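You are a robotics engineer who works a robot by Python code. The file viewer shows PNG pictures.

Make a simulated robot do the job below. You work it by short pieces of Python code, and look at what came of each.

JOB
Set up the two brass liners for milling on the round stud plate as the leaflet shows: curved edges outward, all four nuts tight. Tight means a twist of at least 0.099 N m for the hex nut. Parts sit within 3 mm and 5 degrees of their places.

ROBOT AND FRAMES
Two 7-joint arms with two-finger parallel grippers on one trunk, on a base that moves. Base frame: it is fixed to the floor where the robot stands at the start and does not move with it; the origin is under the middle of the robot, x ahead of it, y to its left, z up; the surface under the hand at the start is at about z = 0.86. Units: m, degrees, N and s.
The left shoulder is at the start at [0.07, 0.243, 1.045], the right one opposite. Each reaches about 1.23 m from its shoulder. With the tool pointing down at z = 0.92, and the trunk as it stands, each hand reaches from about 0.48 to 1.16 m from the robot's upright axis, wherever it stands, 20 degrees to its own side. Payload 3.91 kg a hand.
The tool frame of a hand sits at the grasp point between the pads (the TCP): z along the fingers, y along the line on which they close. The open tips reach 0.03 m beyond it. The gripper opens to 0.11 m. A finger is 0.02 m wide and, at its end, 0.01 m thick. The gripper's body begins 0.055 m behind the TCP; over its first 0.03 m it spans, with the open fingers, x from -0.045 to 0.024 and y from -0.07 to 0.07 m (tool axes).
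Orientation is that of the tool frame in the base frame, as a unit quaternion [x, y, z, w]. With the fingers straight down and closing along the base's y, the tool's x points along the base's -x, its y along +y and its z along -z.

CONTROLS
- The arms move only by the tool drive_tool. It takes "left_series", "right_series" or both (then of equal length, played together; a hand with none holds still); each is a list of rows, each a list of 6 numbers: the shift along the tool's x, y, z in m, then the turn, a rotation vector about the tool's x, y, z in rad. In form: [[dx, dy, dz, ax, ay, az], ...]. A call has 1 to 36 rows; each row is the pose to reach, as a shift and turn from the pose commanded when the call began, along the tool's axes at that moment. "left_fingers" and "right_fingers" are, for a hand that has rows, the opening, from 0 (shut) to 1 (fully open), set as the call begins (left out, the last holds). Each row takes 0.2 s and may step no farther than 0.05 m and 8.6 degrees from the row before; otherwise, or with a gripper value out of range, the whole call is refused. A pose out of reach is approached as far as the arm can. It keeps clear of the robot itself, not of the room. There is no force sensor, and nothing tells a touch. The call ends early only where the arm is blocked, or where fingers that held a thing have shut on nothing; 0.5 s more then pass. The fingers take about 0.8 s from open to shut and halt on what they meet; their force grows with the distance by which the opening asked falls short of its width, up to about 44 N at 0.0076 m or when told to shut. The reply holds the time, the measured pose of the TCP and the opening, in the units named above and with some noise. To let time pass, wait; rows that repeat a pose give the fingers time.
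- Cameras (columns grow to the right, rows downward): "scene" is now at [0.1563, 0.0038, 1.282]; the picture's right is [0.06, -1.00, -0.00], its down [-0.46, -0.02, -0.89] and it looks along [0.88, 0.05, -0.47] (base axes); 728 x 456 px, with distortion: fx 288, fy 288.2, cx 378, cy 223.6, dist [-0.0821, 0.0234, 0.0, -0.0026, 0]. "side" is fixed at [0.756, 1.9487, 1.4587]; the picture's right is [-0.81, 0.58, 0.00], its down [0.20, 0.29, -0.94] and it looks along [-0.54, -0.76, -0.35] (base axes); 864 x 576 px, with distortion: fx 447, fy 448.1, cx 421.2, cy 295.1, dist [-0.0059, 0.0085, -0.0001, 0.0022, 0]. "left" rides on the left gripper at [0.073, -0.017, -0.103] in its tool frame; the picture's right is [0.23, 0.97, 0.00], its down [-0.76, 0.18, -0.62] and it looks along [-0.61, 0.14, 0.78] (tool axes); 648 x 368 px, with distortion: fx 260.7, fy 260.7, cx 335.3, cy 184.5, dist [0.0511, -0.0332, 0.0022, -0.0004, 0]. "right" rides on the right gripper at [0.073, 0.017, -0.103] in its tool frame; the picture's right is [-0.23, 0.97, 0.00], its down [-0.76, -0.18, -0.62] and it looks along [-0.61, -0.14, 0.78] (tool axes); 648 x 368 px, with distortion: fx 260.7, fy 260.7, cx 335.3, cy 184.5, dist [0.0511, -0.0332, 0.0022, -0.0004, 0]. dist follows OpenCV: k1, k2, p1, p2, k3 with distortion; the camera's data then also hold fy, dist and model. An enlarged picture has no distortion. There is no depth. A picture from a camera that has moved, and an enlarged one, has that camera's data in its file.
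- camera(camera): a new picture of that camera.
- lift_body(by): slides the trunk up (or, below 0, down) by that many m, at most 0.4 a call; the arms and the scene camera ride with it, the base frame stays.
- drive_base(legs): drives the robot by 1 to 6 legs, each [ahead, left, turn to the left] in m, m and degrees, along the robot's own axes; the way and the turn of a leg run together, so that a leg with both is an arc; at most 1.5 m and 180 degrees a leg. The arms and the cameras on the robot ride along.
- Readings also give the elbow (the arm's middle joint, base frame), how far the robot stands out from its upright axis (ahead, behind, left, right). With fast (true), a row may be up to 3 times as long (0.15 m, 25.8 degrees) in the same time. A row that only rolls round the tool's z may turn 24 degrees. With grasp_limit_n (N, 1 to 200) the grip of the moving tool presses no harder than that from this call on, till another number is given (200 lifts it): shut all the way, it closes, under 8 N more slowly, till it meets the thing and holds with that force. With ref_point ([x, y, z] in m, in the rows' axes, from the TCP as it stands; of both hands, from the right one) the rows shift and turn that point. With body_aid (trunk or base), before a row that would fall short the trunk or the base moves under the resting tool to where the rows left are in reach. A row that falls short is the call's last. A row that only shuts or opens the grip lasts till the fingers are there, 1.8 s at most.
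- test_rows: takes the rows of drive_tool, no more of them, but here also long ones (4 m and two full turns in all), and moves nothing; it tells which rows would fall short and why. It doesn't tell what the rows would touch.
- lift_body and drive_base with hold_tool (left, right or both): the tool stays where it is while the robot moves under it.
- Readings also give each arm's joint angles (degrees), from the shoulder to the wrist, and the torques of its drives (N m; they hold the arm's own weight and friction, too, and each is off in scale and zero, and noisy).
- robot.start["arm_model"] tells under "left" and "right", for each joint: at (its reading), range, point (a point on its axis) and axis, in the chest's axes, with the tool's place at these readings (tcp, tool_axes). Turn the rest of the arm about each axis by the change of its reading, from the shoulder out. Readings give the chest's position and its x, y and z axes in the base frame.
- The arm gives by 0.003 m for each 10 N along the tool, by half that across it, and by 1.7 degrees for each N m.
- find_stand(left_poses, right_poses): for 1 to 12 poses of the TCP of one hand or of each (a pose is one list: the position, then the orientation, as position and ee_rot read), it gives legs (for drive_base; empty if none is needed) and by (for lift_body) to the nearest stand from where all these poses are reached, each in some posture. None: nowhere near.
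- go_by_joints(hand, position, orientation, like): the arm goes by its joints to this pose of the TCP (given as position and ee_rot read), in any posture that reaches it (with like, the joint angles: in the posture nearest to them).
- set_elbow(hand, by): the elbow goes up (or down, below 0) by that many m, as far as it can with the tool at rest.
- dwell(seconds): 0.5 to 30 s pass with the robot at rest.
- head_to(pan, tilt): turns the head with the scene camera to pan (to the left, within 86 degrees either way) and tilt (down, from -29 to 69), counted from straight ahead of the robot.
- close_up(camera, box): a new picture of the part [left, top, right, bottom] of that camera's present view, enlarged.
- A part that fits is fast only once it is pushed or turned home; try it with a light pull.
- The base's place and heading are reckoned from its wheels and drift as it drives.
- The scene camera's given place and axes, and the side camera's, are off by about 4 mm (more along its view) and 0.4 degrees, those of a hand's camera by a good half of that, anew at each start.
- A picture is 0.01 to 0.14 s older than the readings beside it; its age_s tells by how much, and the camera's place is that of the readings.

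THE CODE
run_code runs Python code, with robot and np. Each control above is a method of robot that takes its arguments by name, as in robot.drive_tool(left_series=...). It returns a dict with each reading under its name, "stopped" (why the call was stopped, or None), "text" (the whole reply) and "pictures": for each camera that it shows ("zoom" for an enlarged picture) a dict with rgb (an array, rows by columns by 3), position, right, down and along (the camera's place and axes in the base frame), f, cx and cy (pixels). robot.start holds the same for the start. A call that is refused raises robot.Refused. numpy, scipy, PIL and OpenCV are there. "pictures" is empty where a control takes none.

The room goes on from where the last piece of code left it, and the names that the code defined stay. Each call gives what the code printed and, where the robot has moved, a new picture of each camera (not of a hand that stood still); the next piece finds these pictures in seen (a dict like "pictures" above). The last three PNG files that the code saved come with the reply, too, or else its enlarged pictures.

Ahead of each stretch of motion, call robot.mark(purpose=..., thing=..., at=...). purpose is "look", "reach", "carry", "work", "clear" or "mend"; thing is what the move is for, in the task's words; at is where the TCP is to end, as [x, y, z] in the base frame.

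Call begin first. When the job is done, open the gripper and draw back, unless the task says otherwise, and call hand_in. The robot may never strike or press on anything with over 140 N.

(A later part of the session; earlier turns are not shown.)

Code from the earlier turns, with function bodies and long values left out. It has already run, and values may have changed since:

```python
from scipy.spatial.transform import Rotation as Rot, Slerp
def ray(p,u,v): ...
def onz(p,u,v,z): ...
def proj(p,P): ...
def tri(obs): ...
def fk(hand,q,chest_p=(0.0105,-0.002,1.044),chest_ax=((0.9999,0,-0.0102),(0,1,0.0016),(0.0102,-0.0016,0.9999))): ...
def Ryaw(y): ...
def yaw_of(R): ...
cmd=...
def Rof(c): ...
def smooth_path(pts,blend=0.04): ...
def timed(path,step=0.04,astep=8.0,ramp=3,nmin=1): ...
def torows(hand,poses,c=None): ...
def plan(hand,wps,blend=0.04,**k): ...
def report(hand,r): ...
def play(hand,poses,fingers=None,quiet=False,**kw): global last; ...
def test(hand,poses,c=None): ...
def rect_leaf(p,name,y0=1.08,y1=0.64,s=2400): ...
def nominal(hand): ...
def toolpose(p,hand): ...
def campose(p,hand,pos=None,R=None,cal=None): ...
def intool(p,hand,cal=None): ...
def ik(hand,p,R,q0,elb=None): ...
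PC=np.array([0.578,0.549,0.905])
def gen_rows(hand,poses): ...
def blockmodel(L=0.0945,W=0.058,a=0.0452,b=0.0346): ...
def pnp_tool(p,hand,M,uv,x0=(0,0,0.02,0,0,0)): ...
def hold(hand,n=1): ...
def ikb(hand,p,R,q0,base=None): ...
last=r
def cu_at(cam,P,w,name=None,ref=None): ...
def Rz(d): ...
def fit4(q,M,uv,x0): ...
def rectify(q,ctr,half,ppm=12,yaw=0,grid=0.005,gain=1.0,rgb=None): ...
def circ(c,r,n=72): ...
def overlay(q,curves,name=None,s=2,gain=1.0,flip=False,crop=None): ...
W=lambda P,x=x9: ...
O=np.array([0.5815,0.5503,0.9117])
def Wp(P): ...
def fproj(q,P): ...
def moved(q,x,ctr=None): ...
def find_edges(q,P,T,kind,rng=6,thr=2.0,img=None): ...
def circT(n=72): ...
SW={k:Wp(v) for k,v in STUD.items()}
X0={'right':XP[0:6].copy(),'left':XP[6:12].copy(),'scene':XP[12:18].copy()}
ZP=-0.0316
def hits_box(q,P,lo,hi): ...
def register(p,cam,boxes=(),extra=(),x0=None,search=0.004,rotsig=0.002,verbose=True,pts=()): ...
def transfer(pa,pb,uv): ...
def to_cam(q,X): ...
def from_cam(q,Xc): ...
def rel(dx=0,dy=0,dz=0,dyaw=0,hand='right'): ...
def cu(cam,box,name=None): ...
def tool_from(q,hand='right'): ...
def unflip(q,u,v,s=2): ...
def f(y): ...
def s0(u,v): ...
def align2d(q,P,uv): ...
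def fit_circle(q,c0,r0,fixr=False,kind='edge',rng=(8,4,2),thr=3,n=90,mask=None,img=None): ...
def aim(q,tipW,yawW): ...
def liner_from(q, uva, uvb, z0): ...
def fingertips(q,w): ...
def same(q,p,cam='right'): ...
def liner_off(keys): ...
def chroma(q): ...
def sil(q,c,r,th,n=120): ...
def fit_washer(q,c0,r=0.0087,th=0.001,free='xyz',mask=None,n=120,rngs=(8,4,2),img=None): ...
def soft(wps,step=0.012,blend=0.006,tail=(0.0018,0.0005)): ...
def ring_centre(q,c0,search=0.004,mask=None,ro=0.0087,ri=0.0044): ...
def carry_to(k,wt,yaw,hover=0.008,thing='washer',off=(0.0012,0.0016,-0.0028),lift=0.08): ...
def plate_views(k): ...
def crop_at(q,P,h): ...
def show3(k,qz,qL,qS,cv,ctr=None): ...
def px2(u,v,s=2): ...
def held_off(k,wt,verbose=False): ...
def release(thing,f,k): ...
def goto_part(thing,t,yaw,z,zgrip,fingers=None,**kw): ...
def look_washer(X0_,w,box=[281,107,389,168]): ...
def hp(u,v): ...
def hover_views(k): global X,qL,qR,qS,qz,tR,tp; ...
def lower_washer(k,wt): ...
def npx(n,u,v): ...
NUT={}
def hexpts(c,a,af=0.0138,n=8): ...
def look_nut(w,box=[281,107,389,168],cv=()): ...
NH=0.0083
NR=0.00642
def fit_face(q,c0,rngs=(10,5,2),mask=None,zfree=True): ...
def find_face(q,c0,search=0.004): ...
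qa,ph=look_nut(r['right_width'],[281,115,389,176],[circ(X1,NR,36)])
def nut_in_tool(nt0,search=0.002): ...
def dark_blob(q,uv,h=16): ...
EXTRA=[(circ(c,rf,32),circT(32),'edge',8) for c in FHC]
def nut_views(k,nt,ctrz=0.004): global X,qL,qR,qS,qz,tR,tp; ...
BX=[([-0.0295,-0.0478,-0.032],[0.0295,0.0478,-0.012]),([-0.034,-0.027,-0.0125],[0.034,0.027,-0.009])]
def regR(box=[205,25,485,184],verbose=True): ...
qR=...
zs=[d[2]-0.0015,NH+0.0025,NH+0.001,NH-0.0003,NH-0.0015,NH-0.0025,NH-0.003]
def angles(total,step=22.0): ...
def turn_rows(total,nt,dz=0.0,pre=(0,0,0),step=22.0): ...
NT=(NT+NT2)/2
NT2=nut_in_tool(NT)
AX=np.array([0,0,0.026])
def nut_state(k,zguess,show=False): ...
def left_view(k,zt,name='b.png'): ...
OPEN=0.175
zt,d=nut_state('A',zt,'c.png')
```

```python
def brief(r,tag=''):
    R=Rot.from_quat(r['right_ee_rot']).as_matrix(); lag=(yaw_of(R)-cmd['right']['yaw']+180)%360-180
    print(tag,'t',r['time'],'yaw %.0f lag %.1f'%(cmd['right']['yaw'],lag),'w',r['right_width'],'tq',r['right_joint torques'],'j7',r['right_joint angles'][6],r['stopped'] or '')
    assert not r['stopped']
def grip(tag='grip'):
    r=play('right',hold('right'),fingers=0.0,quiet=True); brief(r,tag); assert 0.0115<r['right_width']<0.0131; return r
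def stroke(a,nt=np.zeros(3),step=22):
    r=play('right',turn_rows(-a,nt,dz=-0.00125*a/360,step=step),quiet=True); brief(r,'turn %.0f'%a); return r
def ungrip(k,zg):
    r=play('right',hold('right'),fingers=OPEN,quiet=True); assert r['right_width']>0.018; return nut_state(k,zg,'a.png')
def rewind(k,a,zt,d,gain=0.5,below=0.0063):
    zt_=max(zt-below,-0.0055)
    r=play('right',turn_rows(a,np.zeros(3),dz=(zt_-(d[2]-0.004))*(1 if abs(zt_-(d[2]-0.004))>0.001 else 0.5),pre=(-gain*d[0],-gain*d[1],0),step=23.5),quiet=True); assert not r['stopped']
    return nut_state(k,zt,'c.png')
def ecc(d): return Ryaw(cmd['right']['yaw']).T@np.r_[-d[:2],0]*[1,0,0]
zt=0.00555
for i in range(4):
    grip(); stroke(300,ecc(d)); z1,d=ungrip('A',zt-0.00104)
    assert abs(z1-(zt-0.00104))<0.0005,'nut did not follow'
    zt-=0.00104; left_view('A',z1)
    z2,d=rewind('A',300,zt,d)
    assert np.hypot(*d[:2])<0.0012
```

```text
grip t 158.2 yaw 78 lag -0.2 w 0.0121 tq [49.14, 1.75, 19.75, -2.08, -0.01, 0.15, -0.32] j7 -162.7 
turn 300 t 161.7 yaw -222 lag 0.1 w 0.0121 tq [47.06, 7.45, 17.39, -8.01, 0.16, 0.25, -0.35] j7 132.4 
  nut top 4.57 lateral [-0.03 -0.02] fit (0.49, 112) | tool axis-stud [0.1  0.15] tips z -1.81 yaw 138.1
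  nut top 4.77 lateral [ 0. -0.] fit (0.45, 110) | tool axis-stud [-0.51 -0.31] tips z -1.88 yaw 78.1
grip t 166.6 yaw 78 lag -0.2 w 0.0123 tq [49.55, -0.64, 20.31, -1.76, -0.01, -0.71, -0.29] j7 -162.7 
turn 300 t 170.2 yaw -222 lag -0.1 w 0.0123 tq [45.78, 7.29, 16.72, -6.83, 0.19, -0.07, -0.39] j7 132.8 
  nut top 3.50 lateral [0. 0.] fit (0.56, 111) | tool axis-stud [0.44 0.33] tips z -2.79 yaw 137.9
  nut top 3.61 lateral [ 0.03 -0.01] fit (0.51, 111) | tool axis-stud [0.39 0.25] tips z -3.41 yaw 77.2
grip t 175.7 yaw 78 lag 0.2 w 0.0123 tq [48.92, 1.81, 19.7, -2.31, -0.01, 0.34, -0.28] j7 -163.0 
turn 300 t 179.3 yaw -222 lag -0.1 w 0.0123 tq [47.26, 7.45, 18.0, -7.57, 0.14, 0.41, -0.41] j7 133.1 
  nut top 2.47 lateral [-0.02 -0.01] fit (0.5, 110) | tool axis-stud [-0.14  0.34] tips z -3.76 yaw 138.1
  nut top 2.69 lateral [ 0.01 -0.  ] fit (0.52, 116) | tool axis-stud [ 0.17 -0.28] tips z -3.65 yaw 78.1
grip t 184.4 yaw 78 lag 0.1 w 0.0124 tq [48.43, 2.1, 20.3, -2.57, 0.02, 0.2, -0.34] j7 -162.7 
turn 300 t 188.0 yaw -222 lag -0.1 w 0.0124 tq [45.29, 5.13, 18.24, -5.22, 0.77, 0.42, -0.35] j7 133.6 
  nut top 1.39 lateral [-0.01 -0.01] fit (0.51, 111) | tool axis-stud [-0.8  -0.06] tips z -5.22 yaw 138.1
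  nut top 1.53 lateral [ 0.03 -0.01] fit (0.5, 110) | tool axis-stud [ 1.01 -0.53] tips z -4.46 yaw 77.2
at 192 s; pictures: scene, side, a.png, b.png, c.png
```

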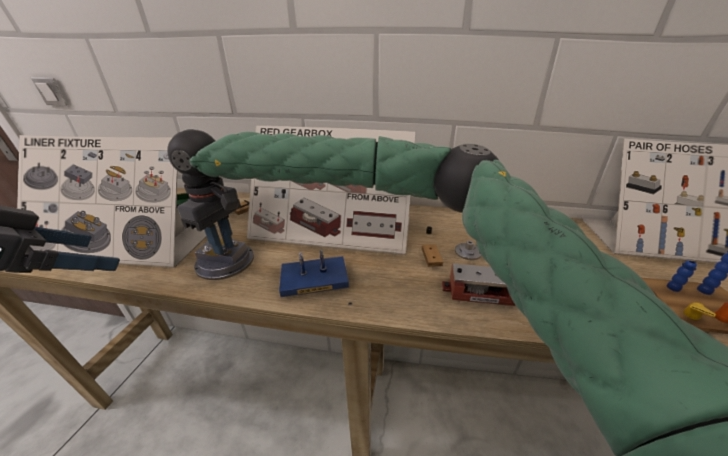

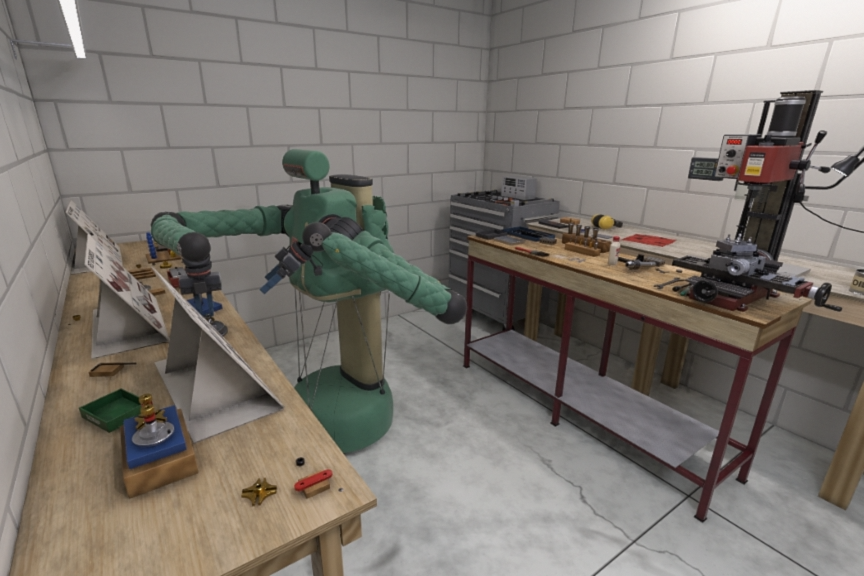

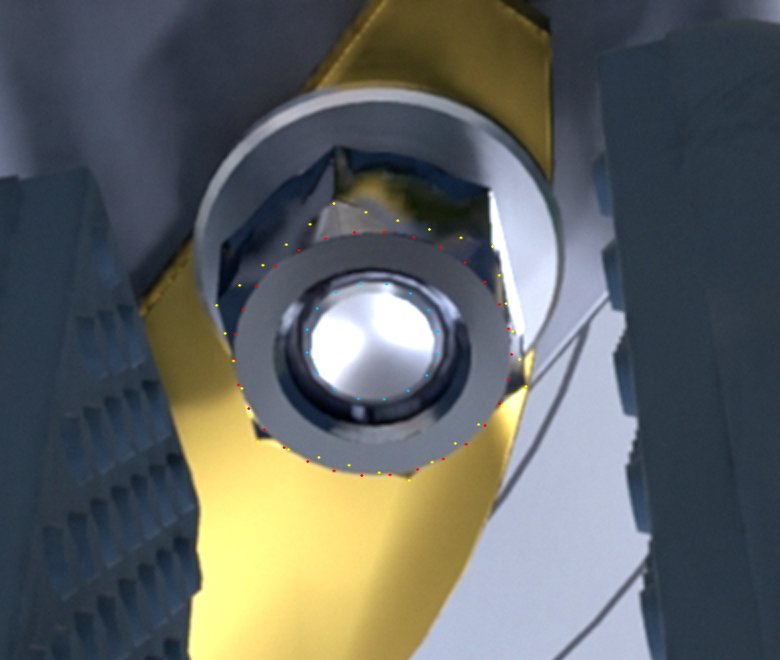

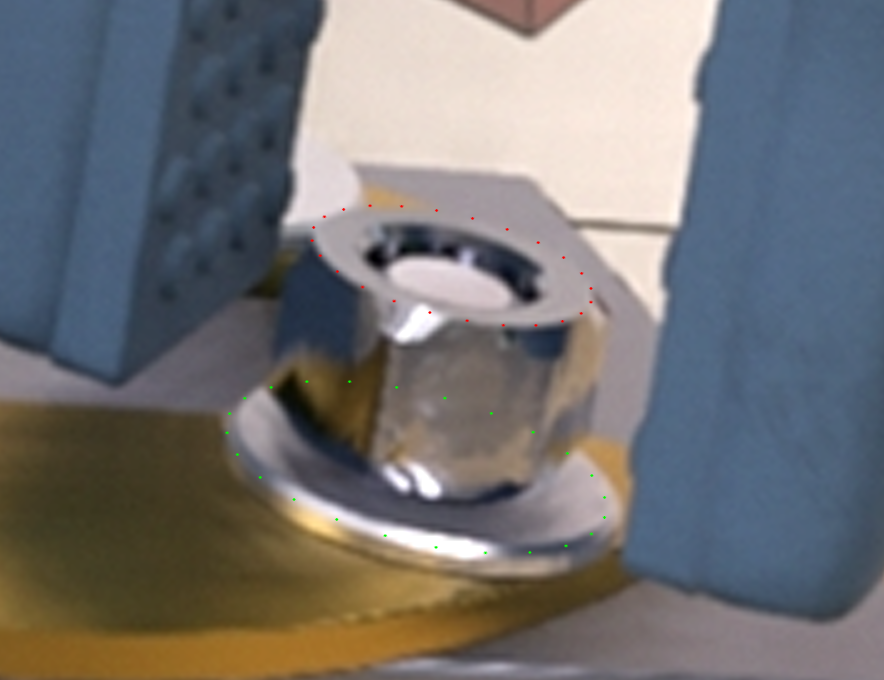

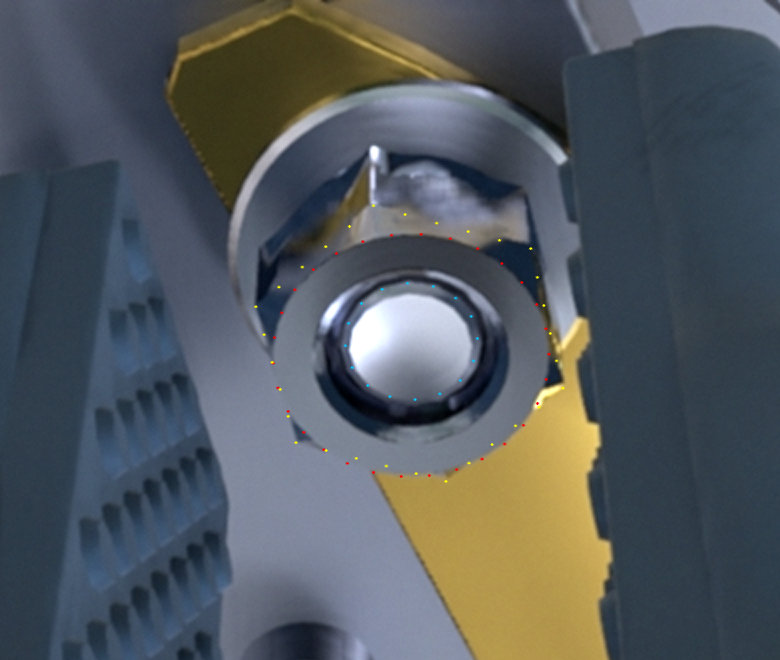

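```python
def grip_c(d,gain=0.5):
    if np.hypot(*d[:2])<0.0006: return grip(),ecc(d)
    r=play('right',np.array([rel(-gain*d[0],-gain*d[1],0)]*3),fingers=0.0,quiet=True); brief(r,'grip'); assert 0.0115<r['right_width']<0.0131; return r,ecc(d*(1-gain))
r,e_=grip_c(d); w0=r['right_width']
def loaded(r): return r['right_joint torques'][6]>-0.21 or r['right_width']>w0+0.00035
r=stroke(180,e_)
for i in range(4):
    if loaded(r): break
    r=stroke(30,e_)
z1,d=nut_state('A',0.0005,'a.png'); left_view('A',z1);
```

```text
grip t 193.3 yaw 78 lag 0.3 w 0.0122 tq [49.27, 0.75, 19.8, -1.72, -0.03, 0.18, -0.25] j7 -163.1 
turn 180 t 195.8 yaw -102 lag -0.2 w 0.0122 tq [46.68, 3.38, 17.72, -3.87, 0.04, 0.1, -0.31] j7 16.4 
turn 30 t 196.7 yaw -132 lag 0.2 w 0.0122 tq [48.41, 3.97, 18.94, -4.59, 0.05, 0.27, -0.31] j7 45.7 
turn 30 t 197.6 yaw -162 lag -0.2 w 0.0122 tq [48.37, 4.44, 18.63, -5.21, 0.18, 0.2, -0.36] j7 75.4 
turn 30 t 198.5 yaw -192 lag -0.2 w 0.0122 tq [47.83, 5.35, 18.47, -5.71, 0.15, 0.24, -0.34] j7 104.8 
turn 30 t 199.4 yaw -222 lag 0.3 w 0.0122 tq [46.4, 6.41, 16.98, -6.23, 0.13, 0.13, -0.19] j7 133.4 
  nut top 0.38 lateral [-0.06 -0.04] fit (0.68, 90) | tool axis-stud [-0.23  0.23] tips z -5.75 yaw 138.5
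at 199 s; pictures: scene, right, side, a.png, b.png
```

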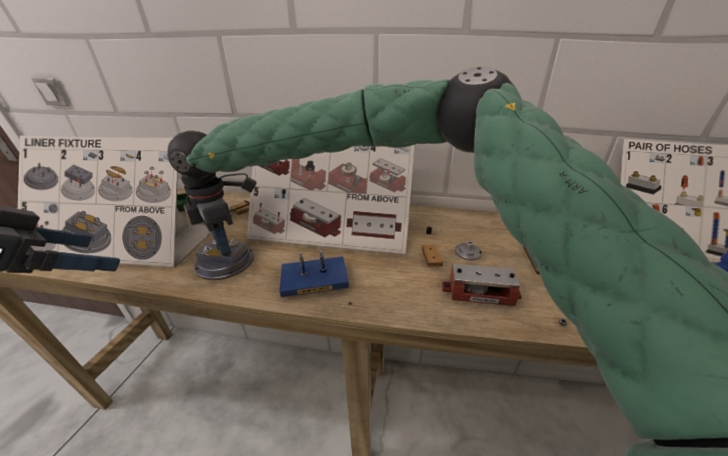

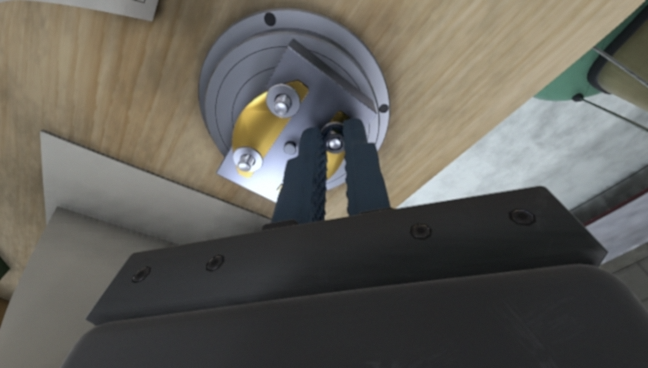

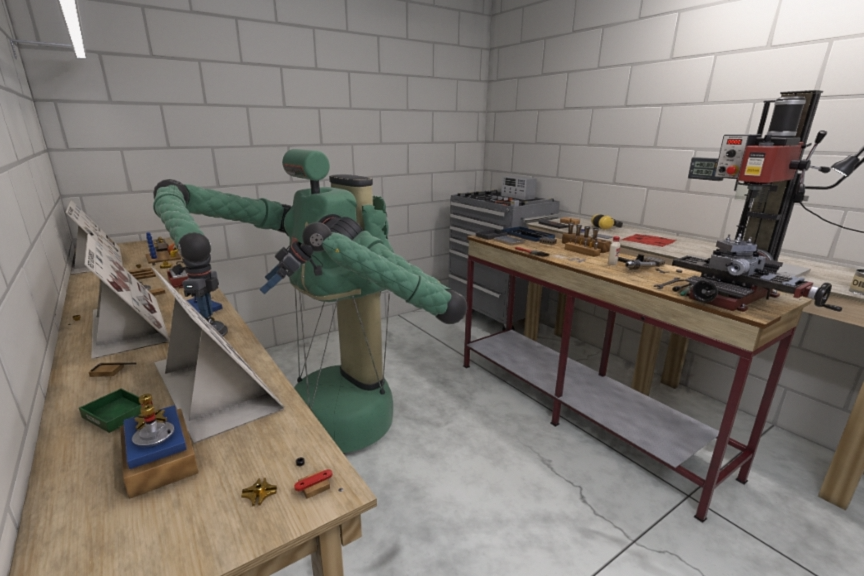

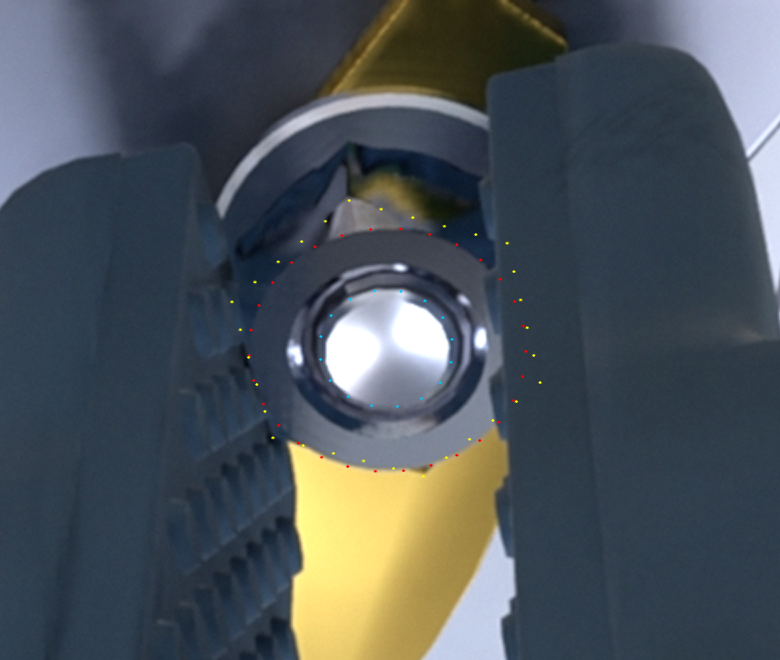

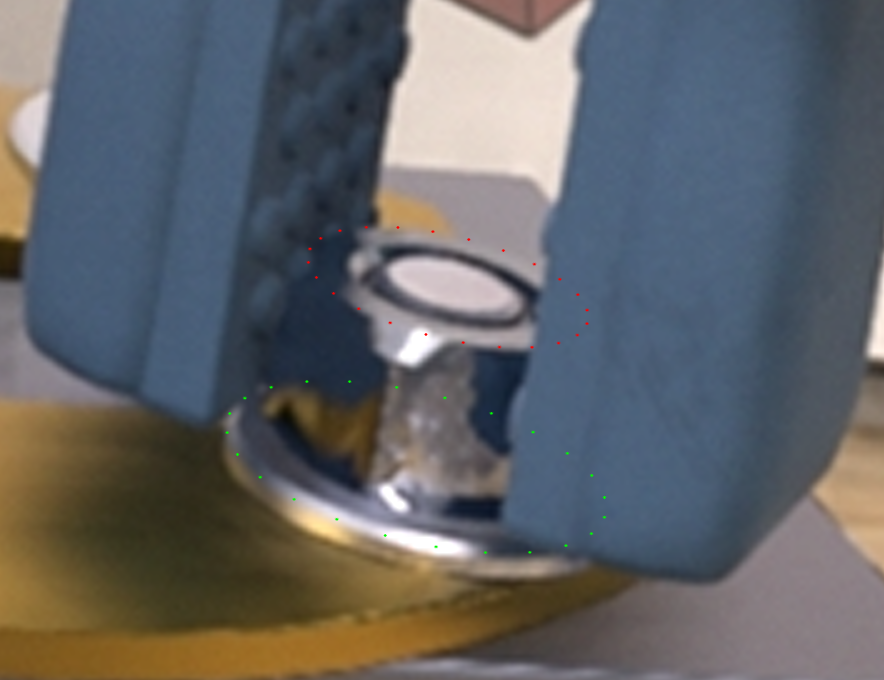

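```python
r=stroke(10,e_)
z1,d=nut_state('A',0.0004,'a.png'); print(r['text'])
```

```text
turn 10 t 200.2 yaw -232 lag 0.3 w 0.0122 tq [47.23, 7.33, 17.41, -7.16, 0.14, 0.35, -0.14] j7 142.9 
  nut top 0.40 lateral [0.08 0.04] fit (0.68, 89) | tool axis-stud [-0.06  0.28] tips z -5.68 yaw 128.8
time: 200.2
left_position: [0.3823, 0.6358, 1.0252]
left_ee_rot: [0.187, 0.887, -0.085, 0.413]
left_width: 0.1099
left_joint angles: [149.0, 112.7, -120.2, 139.1, 93.8, -71.8, 2.6]
left_joint torques: [8.97, -35.8, 16.0, -0.93, 0.19, -0.16, -0.17]
left_elbow: [-0.1536, 0.849, 0.8892]
right_position: [0.5624, 0.5279, 0.9374]
right_ee_rot: [0.9, -0.436, -0.001, 0.003]
right_width: 0.0122
right_joint angles: [110.7, -7.0, -104.0, 82.3, -66.9, 77.2, 142.9]
right_joint torques: [47.23, 7.33, 17.41, -7.16, 0.14, 0.35, -0.14]
right_elbow: [0.5336, 0.031, 1.2268]
right joints allow a turn about the tool's z of: [40.0, -310.0]
trunk travel left (down, up): [-0.495, 0.445]
robot x, y, heading: [-0.0479, 0.1023, 7.0]
stands out: [0.722, 0.27, 0.849, 0.313]
chest position: [-0.0429, 0.1062, 1.049]
chest axes: [[0.9924, 0.1232, -0.0066], [-0.1232, 0.9924, -0.006], [0.0058, 0.0068, 1.0]]
head pan, tilt: [0.0, 29.9]
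at 200 s; pictures: scene, right, side, a.png
```

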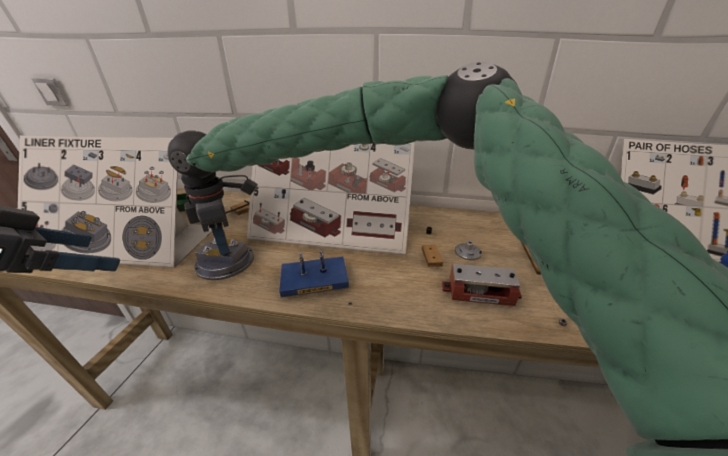

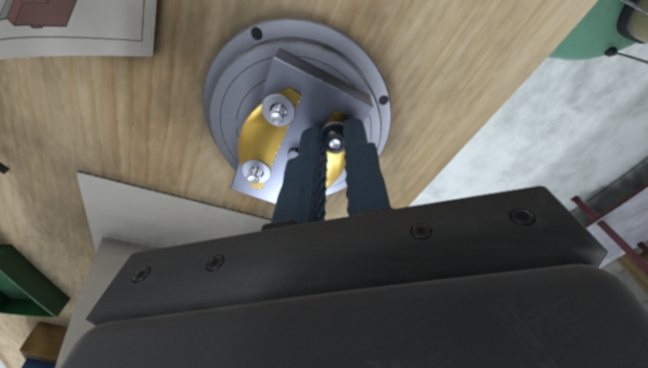

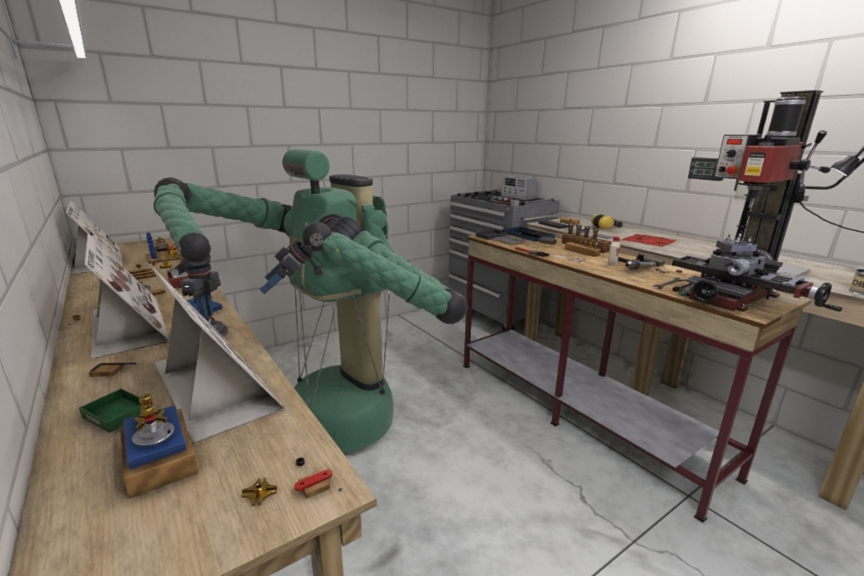

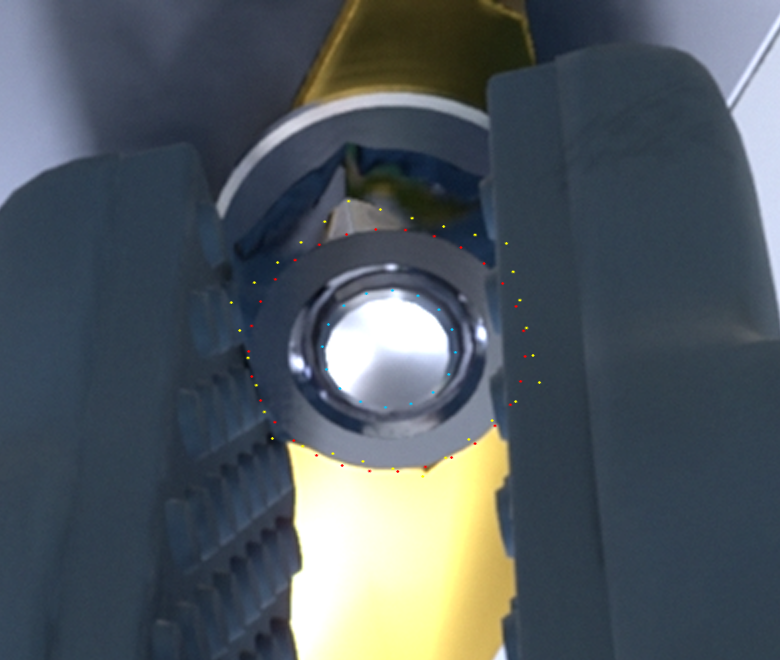

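```python
r=stroke(10,e_)
robot.mark(purpose='clear',thing='hex nut',at=list(map(float,cmd['right']['p'])))
r=play('right',hold('right'),fingers=0.21,quiet=True); brief(r,'open')
z1,d=nut_state('A',0.0004,'a.png'); left_view('A',z1);
G3=cu_at('scene',cmd['right']['p']+[0.02,0,0.09],150); 
qR=regR(); tp,tR=tool_from(qR); qS=register(cu_at('scene',PC,121),'scene',BX); G3=same(qS,G3,'scene')
rad=np.array([0.974,0.227,0])
overlay(G3,[np.array([tp+tR@(rad*x+[0,0,-z]) for x in np.arange(0.07,0.1101,0.01) for z in np.arange(0.09,0.1401,0.01)])],'c.png',gain=1.6);
```

```text
turn 10 t 200.8 yaw -242 lag 0.8 w 0.0125 tq [47.5, 7.62, 17.49, -7.5, 0.17, 0.28, -0.17] j7 152.2 
open t 201.6 yaw -242 lag 0.2 w 0.0235 tq [46.04, 7.55, 17.38, -7.6, 0.07, 0.21, -0.23] j7 152.8 
  nut top 0.40 lateral [0.01 0.  ] fit (0.46, 108) | tool axis-stud [-0.05  0.43] tips z -5.20 yaw 118.2
right reg [-1.07 -0.29  0.17 -0.48  1.39  2.68] n 158 / 196 res 0.13
scene reg [ 0.12 -0.33  0.1   0.08 -0.05  0.  ] n 117 / 119 res 0.01
at 202 s; pictures: scene, right, side, a.png, b.png, c.png
```

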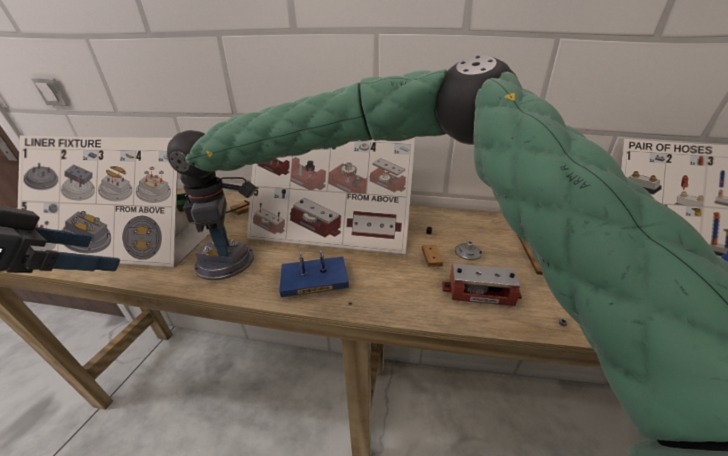

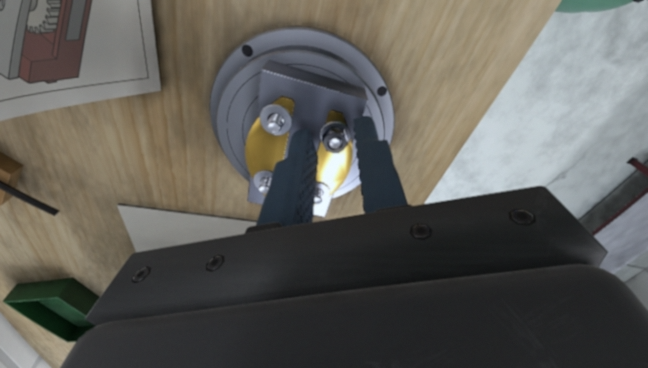

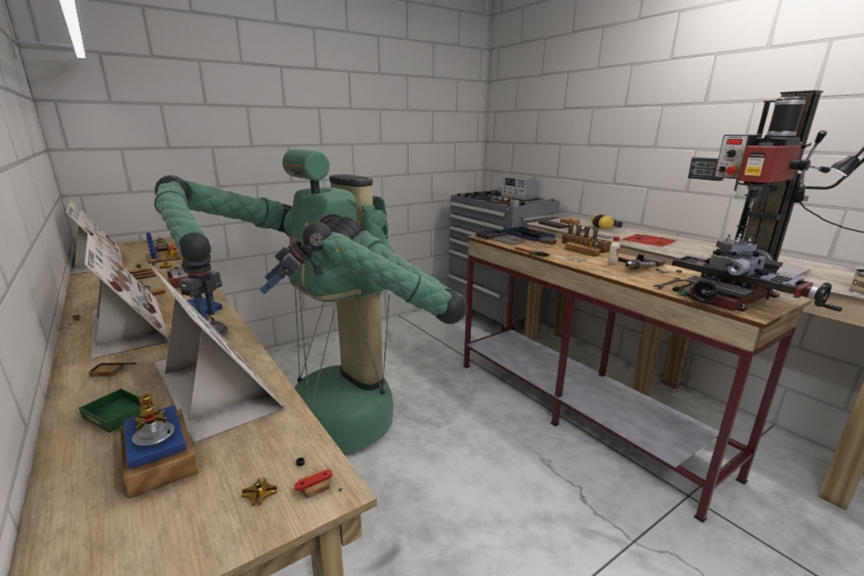

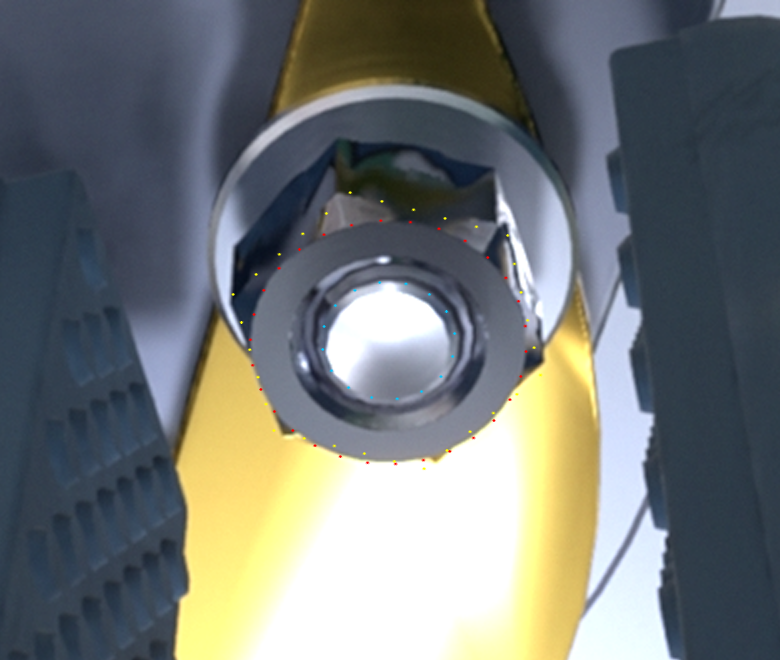

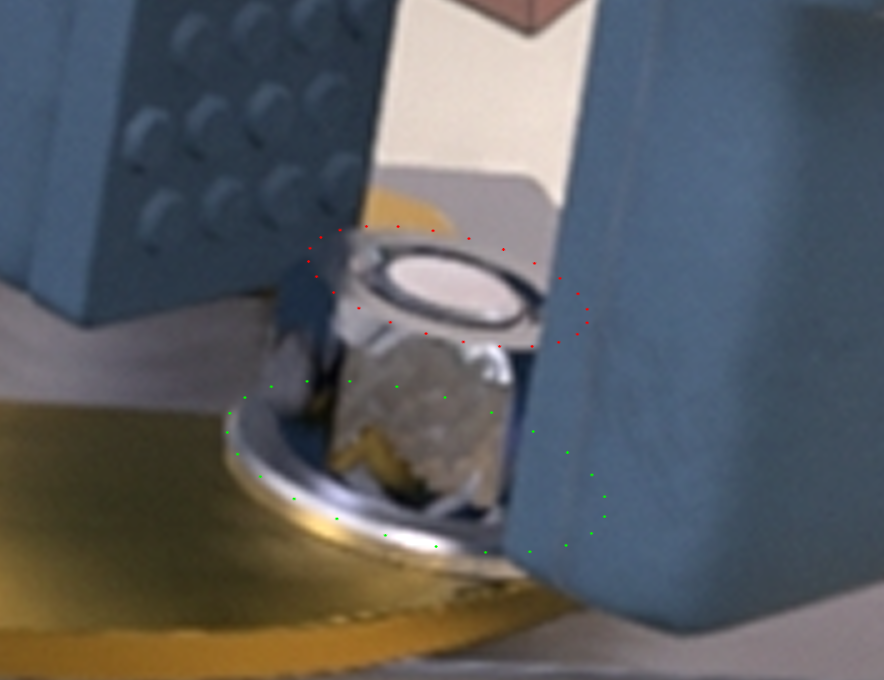

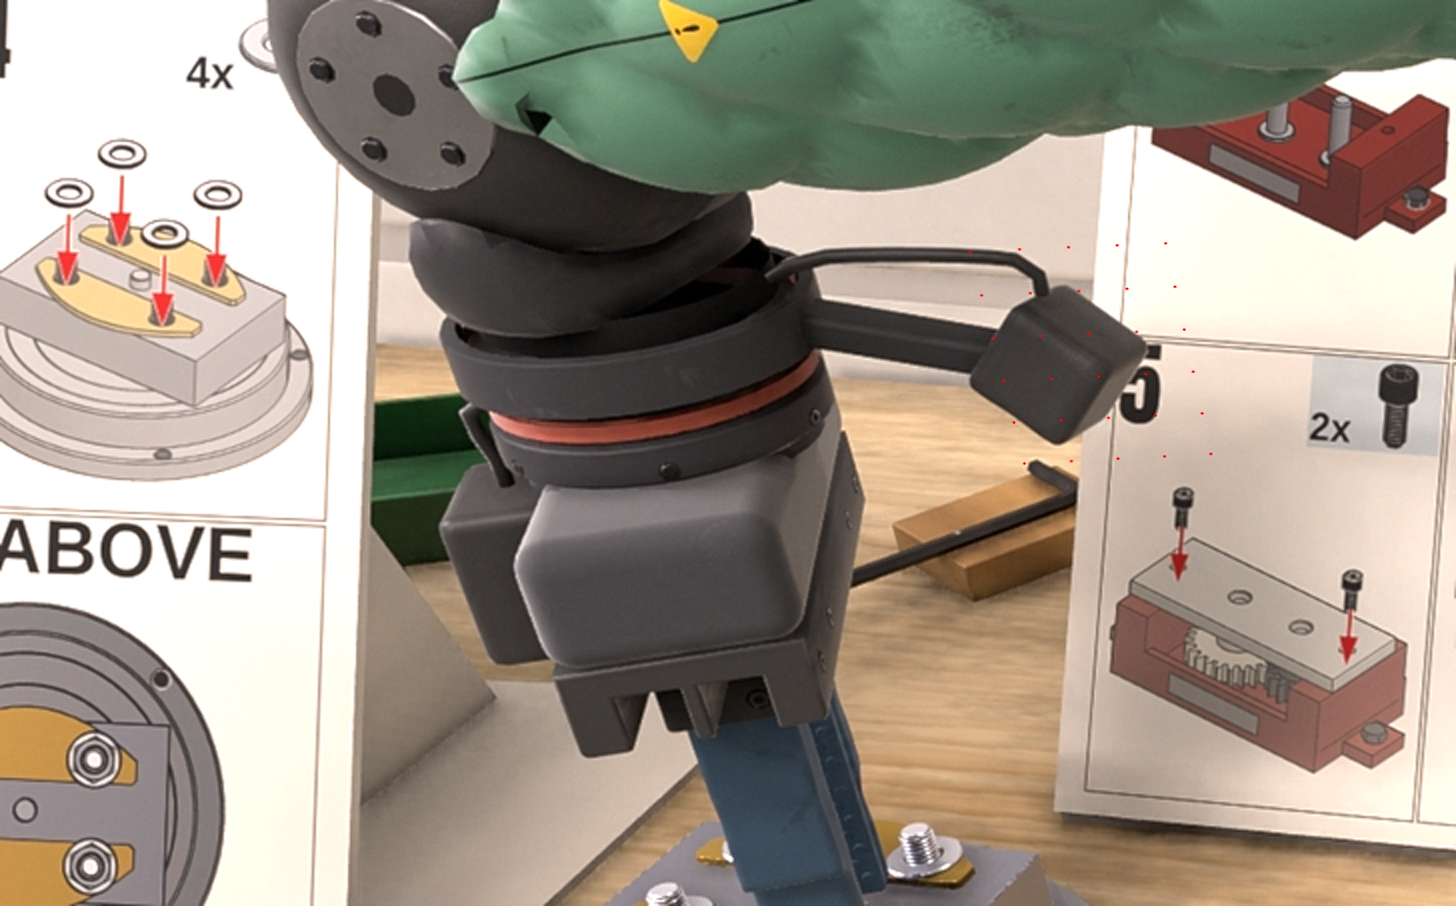

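```python
t=NUT['n2'][0]-[0.003,0.003,0]
r=goto_part('hex nut',t,-79.6,0.909,0.891)
def see_nut(t,z=0.867,search=0.006,box=[281,100,389,161]):
    global qa,ph,tp,tR
    z_=cu('right',box); qa=campose(z_,'right'); tp,tR=tool_from(qa)
    X1,e=fit_face(qa,find_face(qa,[t[0],t[1],z],search)); print('nut',X1,e,'in tool',tR.T@(X1-tp)*1e3)
    qa,ph=look_nut(last['right_width'],box,[circ(X1,NR,36),(hexpts(X1-[0,0,0.001],yaw_of(tR),0.013,5),3)]); return X1
X=see_nut(t)
```

```text
t 208.1 stop None | pos [ 0.489  -0.1813  0.9096] err mm [0.4 0.4 0.6] yaw -79.6 (-79.6) z [ 0.002  -0.0069 -1.    ] w 0.0235
   q [106.4, 77.2, -99.9, 138.2, -83.4, 91.5, -32.6] tq [22.07, -10.35, 15.74, -1.92, 0.12, 0.1, -0.26] elb [0.2635, -0.6297, 1.083] chest [-0.0459, 0.1001, 1.048]
nut [ 0.49   -0.1833  0.8662] (0.18, 119) in tool [-2.2389  0.6983 43.1163]
tool [ 0.489  -0.1809  0.9093] -79.66887751598759
at 208 s; pictures: scene, right, side, a.png, b.png
```

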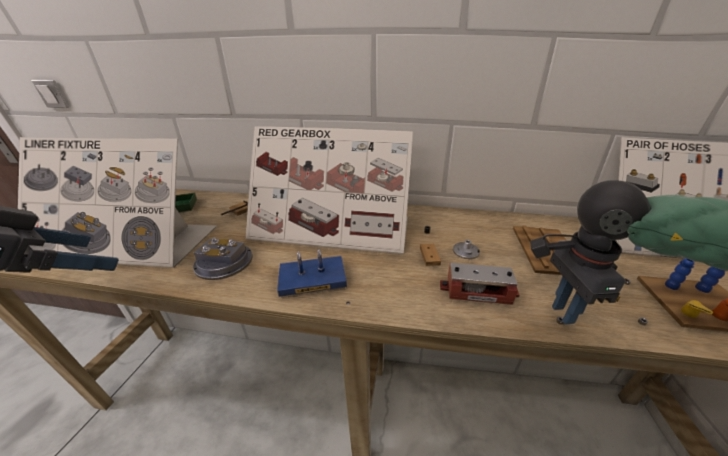

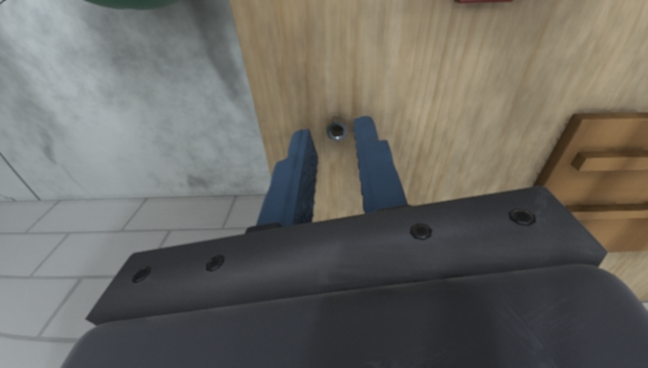

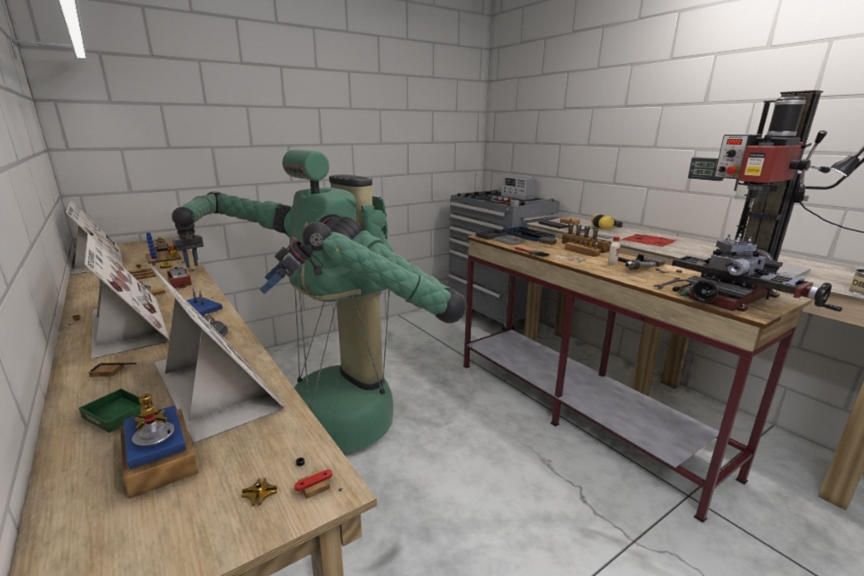

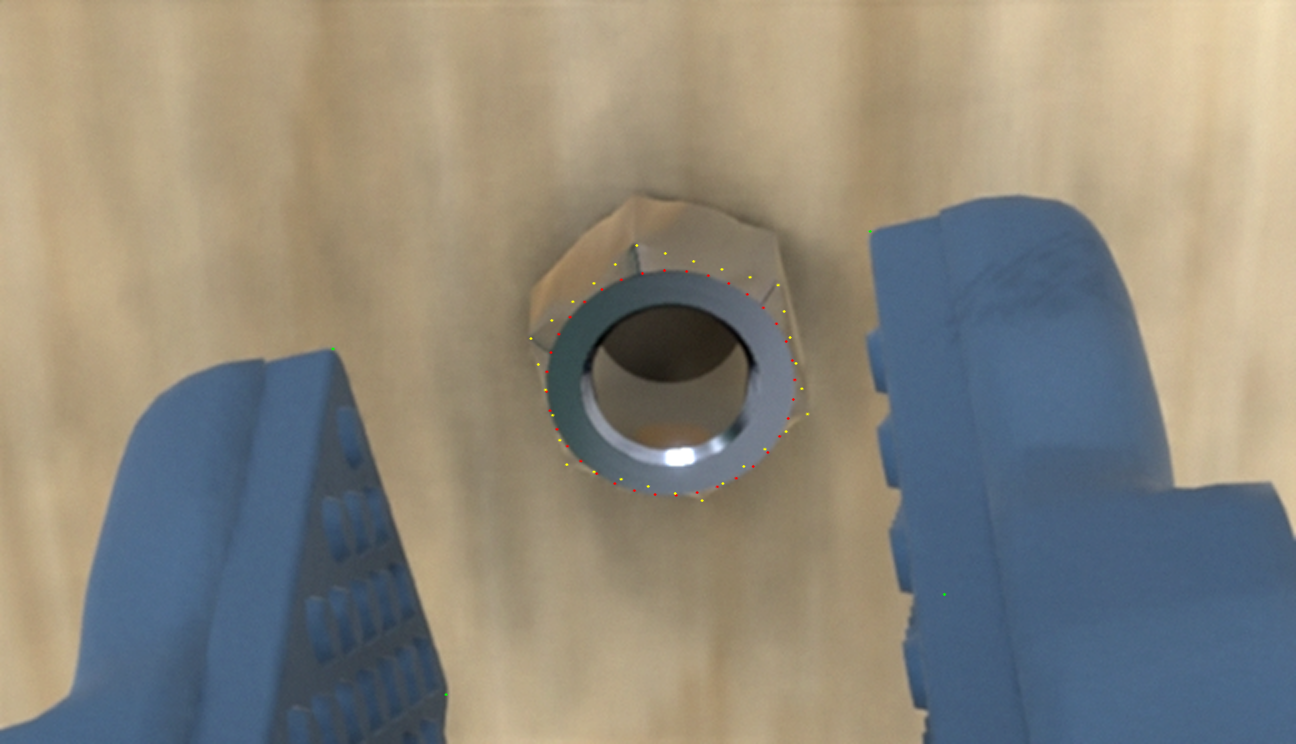

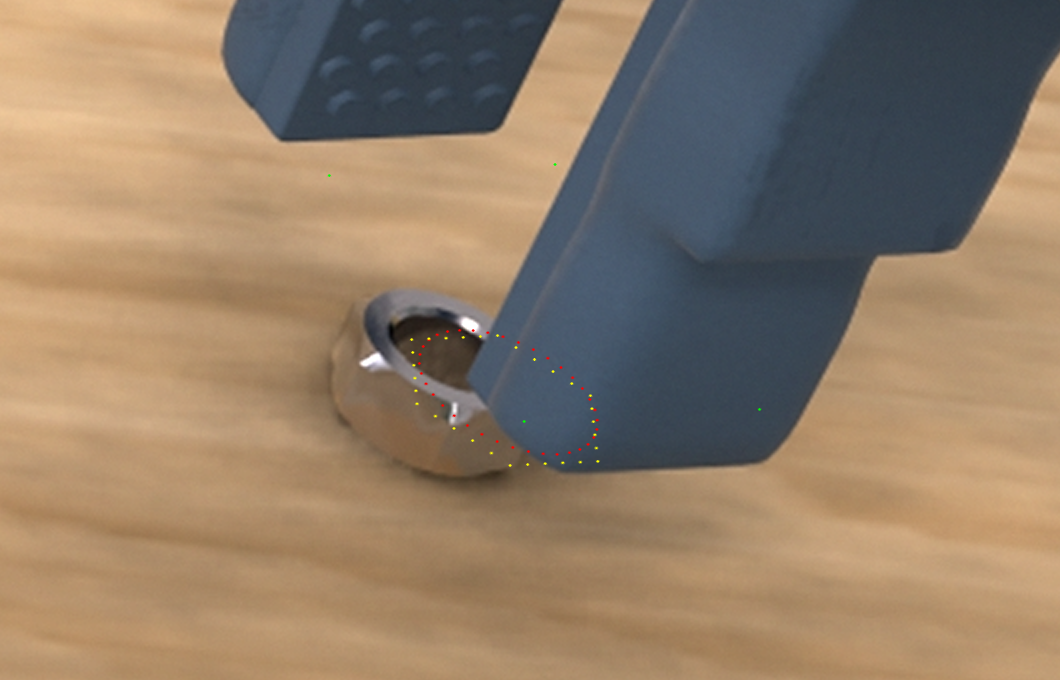

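```python
def pick_nut(X,dyaw=0):
    tp,tR=tool_from(qa); g=aim(qa,X+[0,0,-0.0066],yaw_of(tR)+dyaw)
    r=play('right',soft([g+[0,0,0.009,0],g],step=0.008,blend=0.004),quiet=True); assert not r['stopped']
    nt=nut_in_tool(np.array([0,0,0.0237]),0.003); assert np.hypot(*nt[:2])<0.002 and abs(nt[2]-0.0237)<0.0016
    if abs(nt[0])>0.0006:
        dd=Ryaw(cmd['right']['yaw'])@(nt*[0.7,0.5,0]); r=play('right',np.array([rel(dd[0],dd[1],0)]*3),fingers=0.0,quiet=True); brief(r,'grip')
    else: r=grip()
    assert 0.0118<r['right_width']<0.0128
    return nut_in_tool(nt*[0.5,0,1])
NT=pick_nut(X)
r=carry_to('C',NT,76.0,hover=NH+0.005,thing='hex nut',off=(0.0007,0.0021,-0.002))
nut_views('C',NT); print(r['text'].split('right joints allow')[1][:60])
```

```text
nut in tool [-0.12  0.02 23.34] (0.22, 115)
grip t 211.0 yaw -80 lag 0.2 w 0.0125 tq [22.5, -8.72, 15.29, -2.08, 0.03, 0.37, -0.26] j7 -33.0 
nut in tool [-0.23 -0.06 23.25] (0.37, 75)
t 217.2 stop None | pos [0.5976 0.5705 0.9496] err mm [-0.6  0.6 -0.7] yaw 76.1 (76.0) z [-0.0044 -0.0009 -1.    ] w 0.0125
   q [97.9, -10.4, -88.8, 71.6, -82.6, 91.9, -166.8] tq [49.26, 2.74, 18.71, -2.28, 0.15, 0.28, -0.34] elb [0.5507, 0.0669, 1.1243] chest [-0.0445, 0.1071, 1.0487]
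right reg [-0.2  -0.15 -0.02 -0.45 -0.21  1.62] n 89 / 172 res 0.04
left reg [-1.26 -1.45  0.23 -1.    0.15  0.  ] n 119 / 119 res 0.02
scene reg [-0.2  -0.55  0.25 -0.1   0.15  0.  ] n 117 / 119 res 0.03
nut top - stud [ 0.2191  0.1585 12.1705] tool z [-0.0033  0.0006 -1.    ] yaw 76.12262332119738 off [ 0.9959  2.2452 -3.1294]
 a turn about the tool's z of: [350.0, 0.0]
trunk travel lef
at 217 s; pictures: scene, right, side, a.png, b.png, c.png
```

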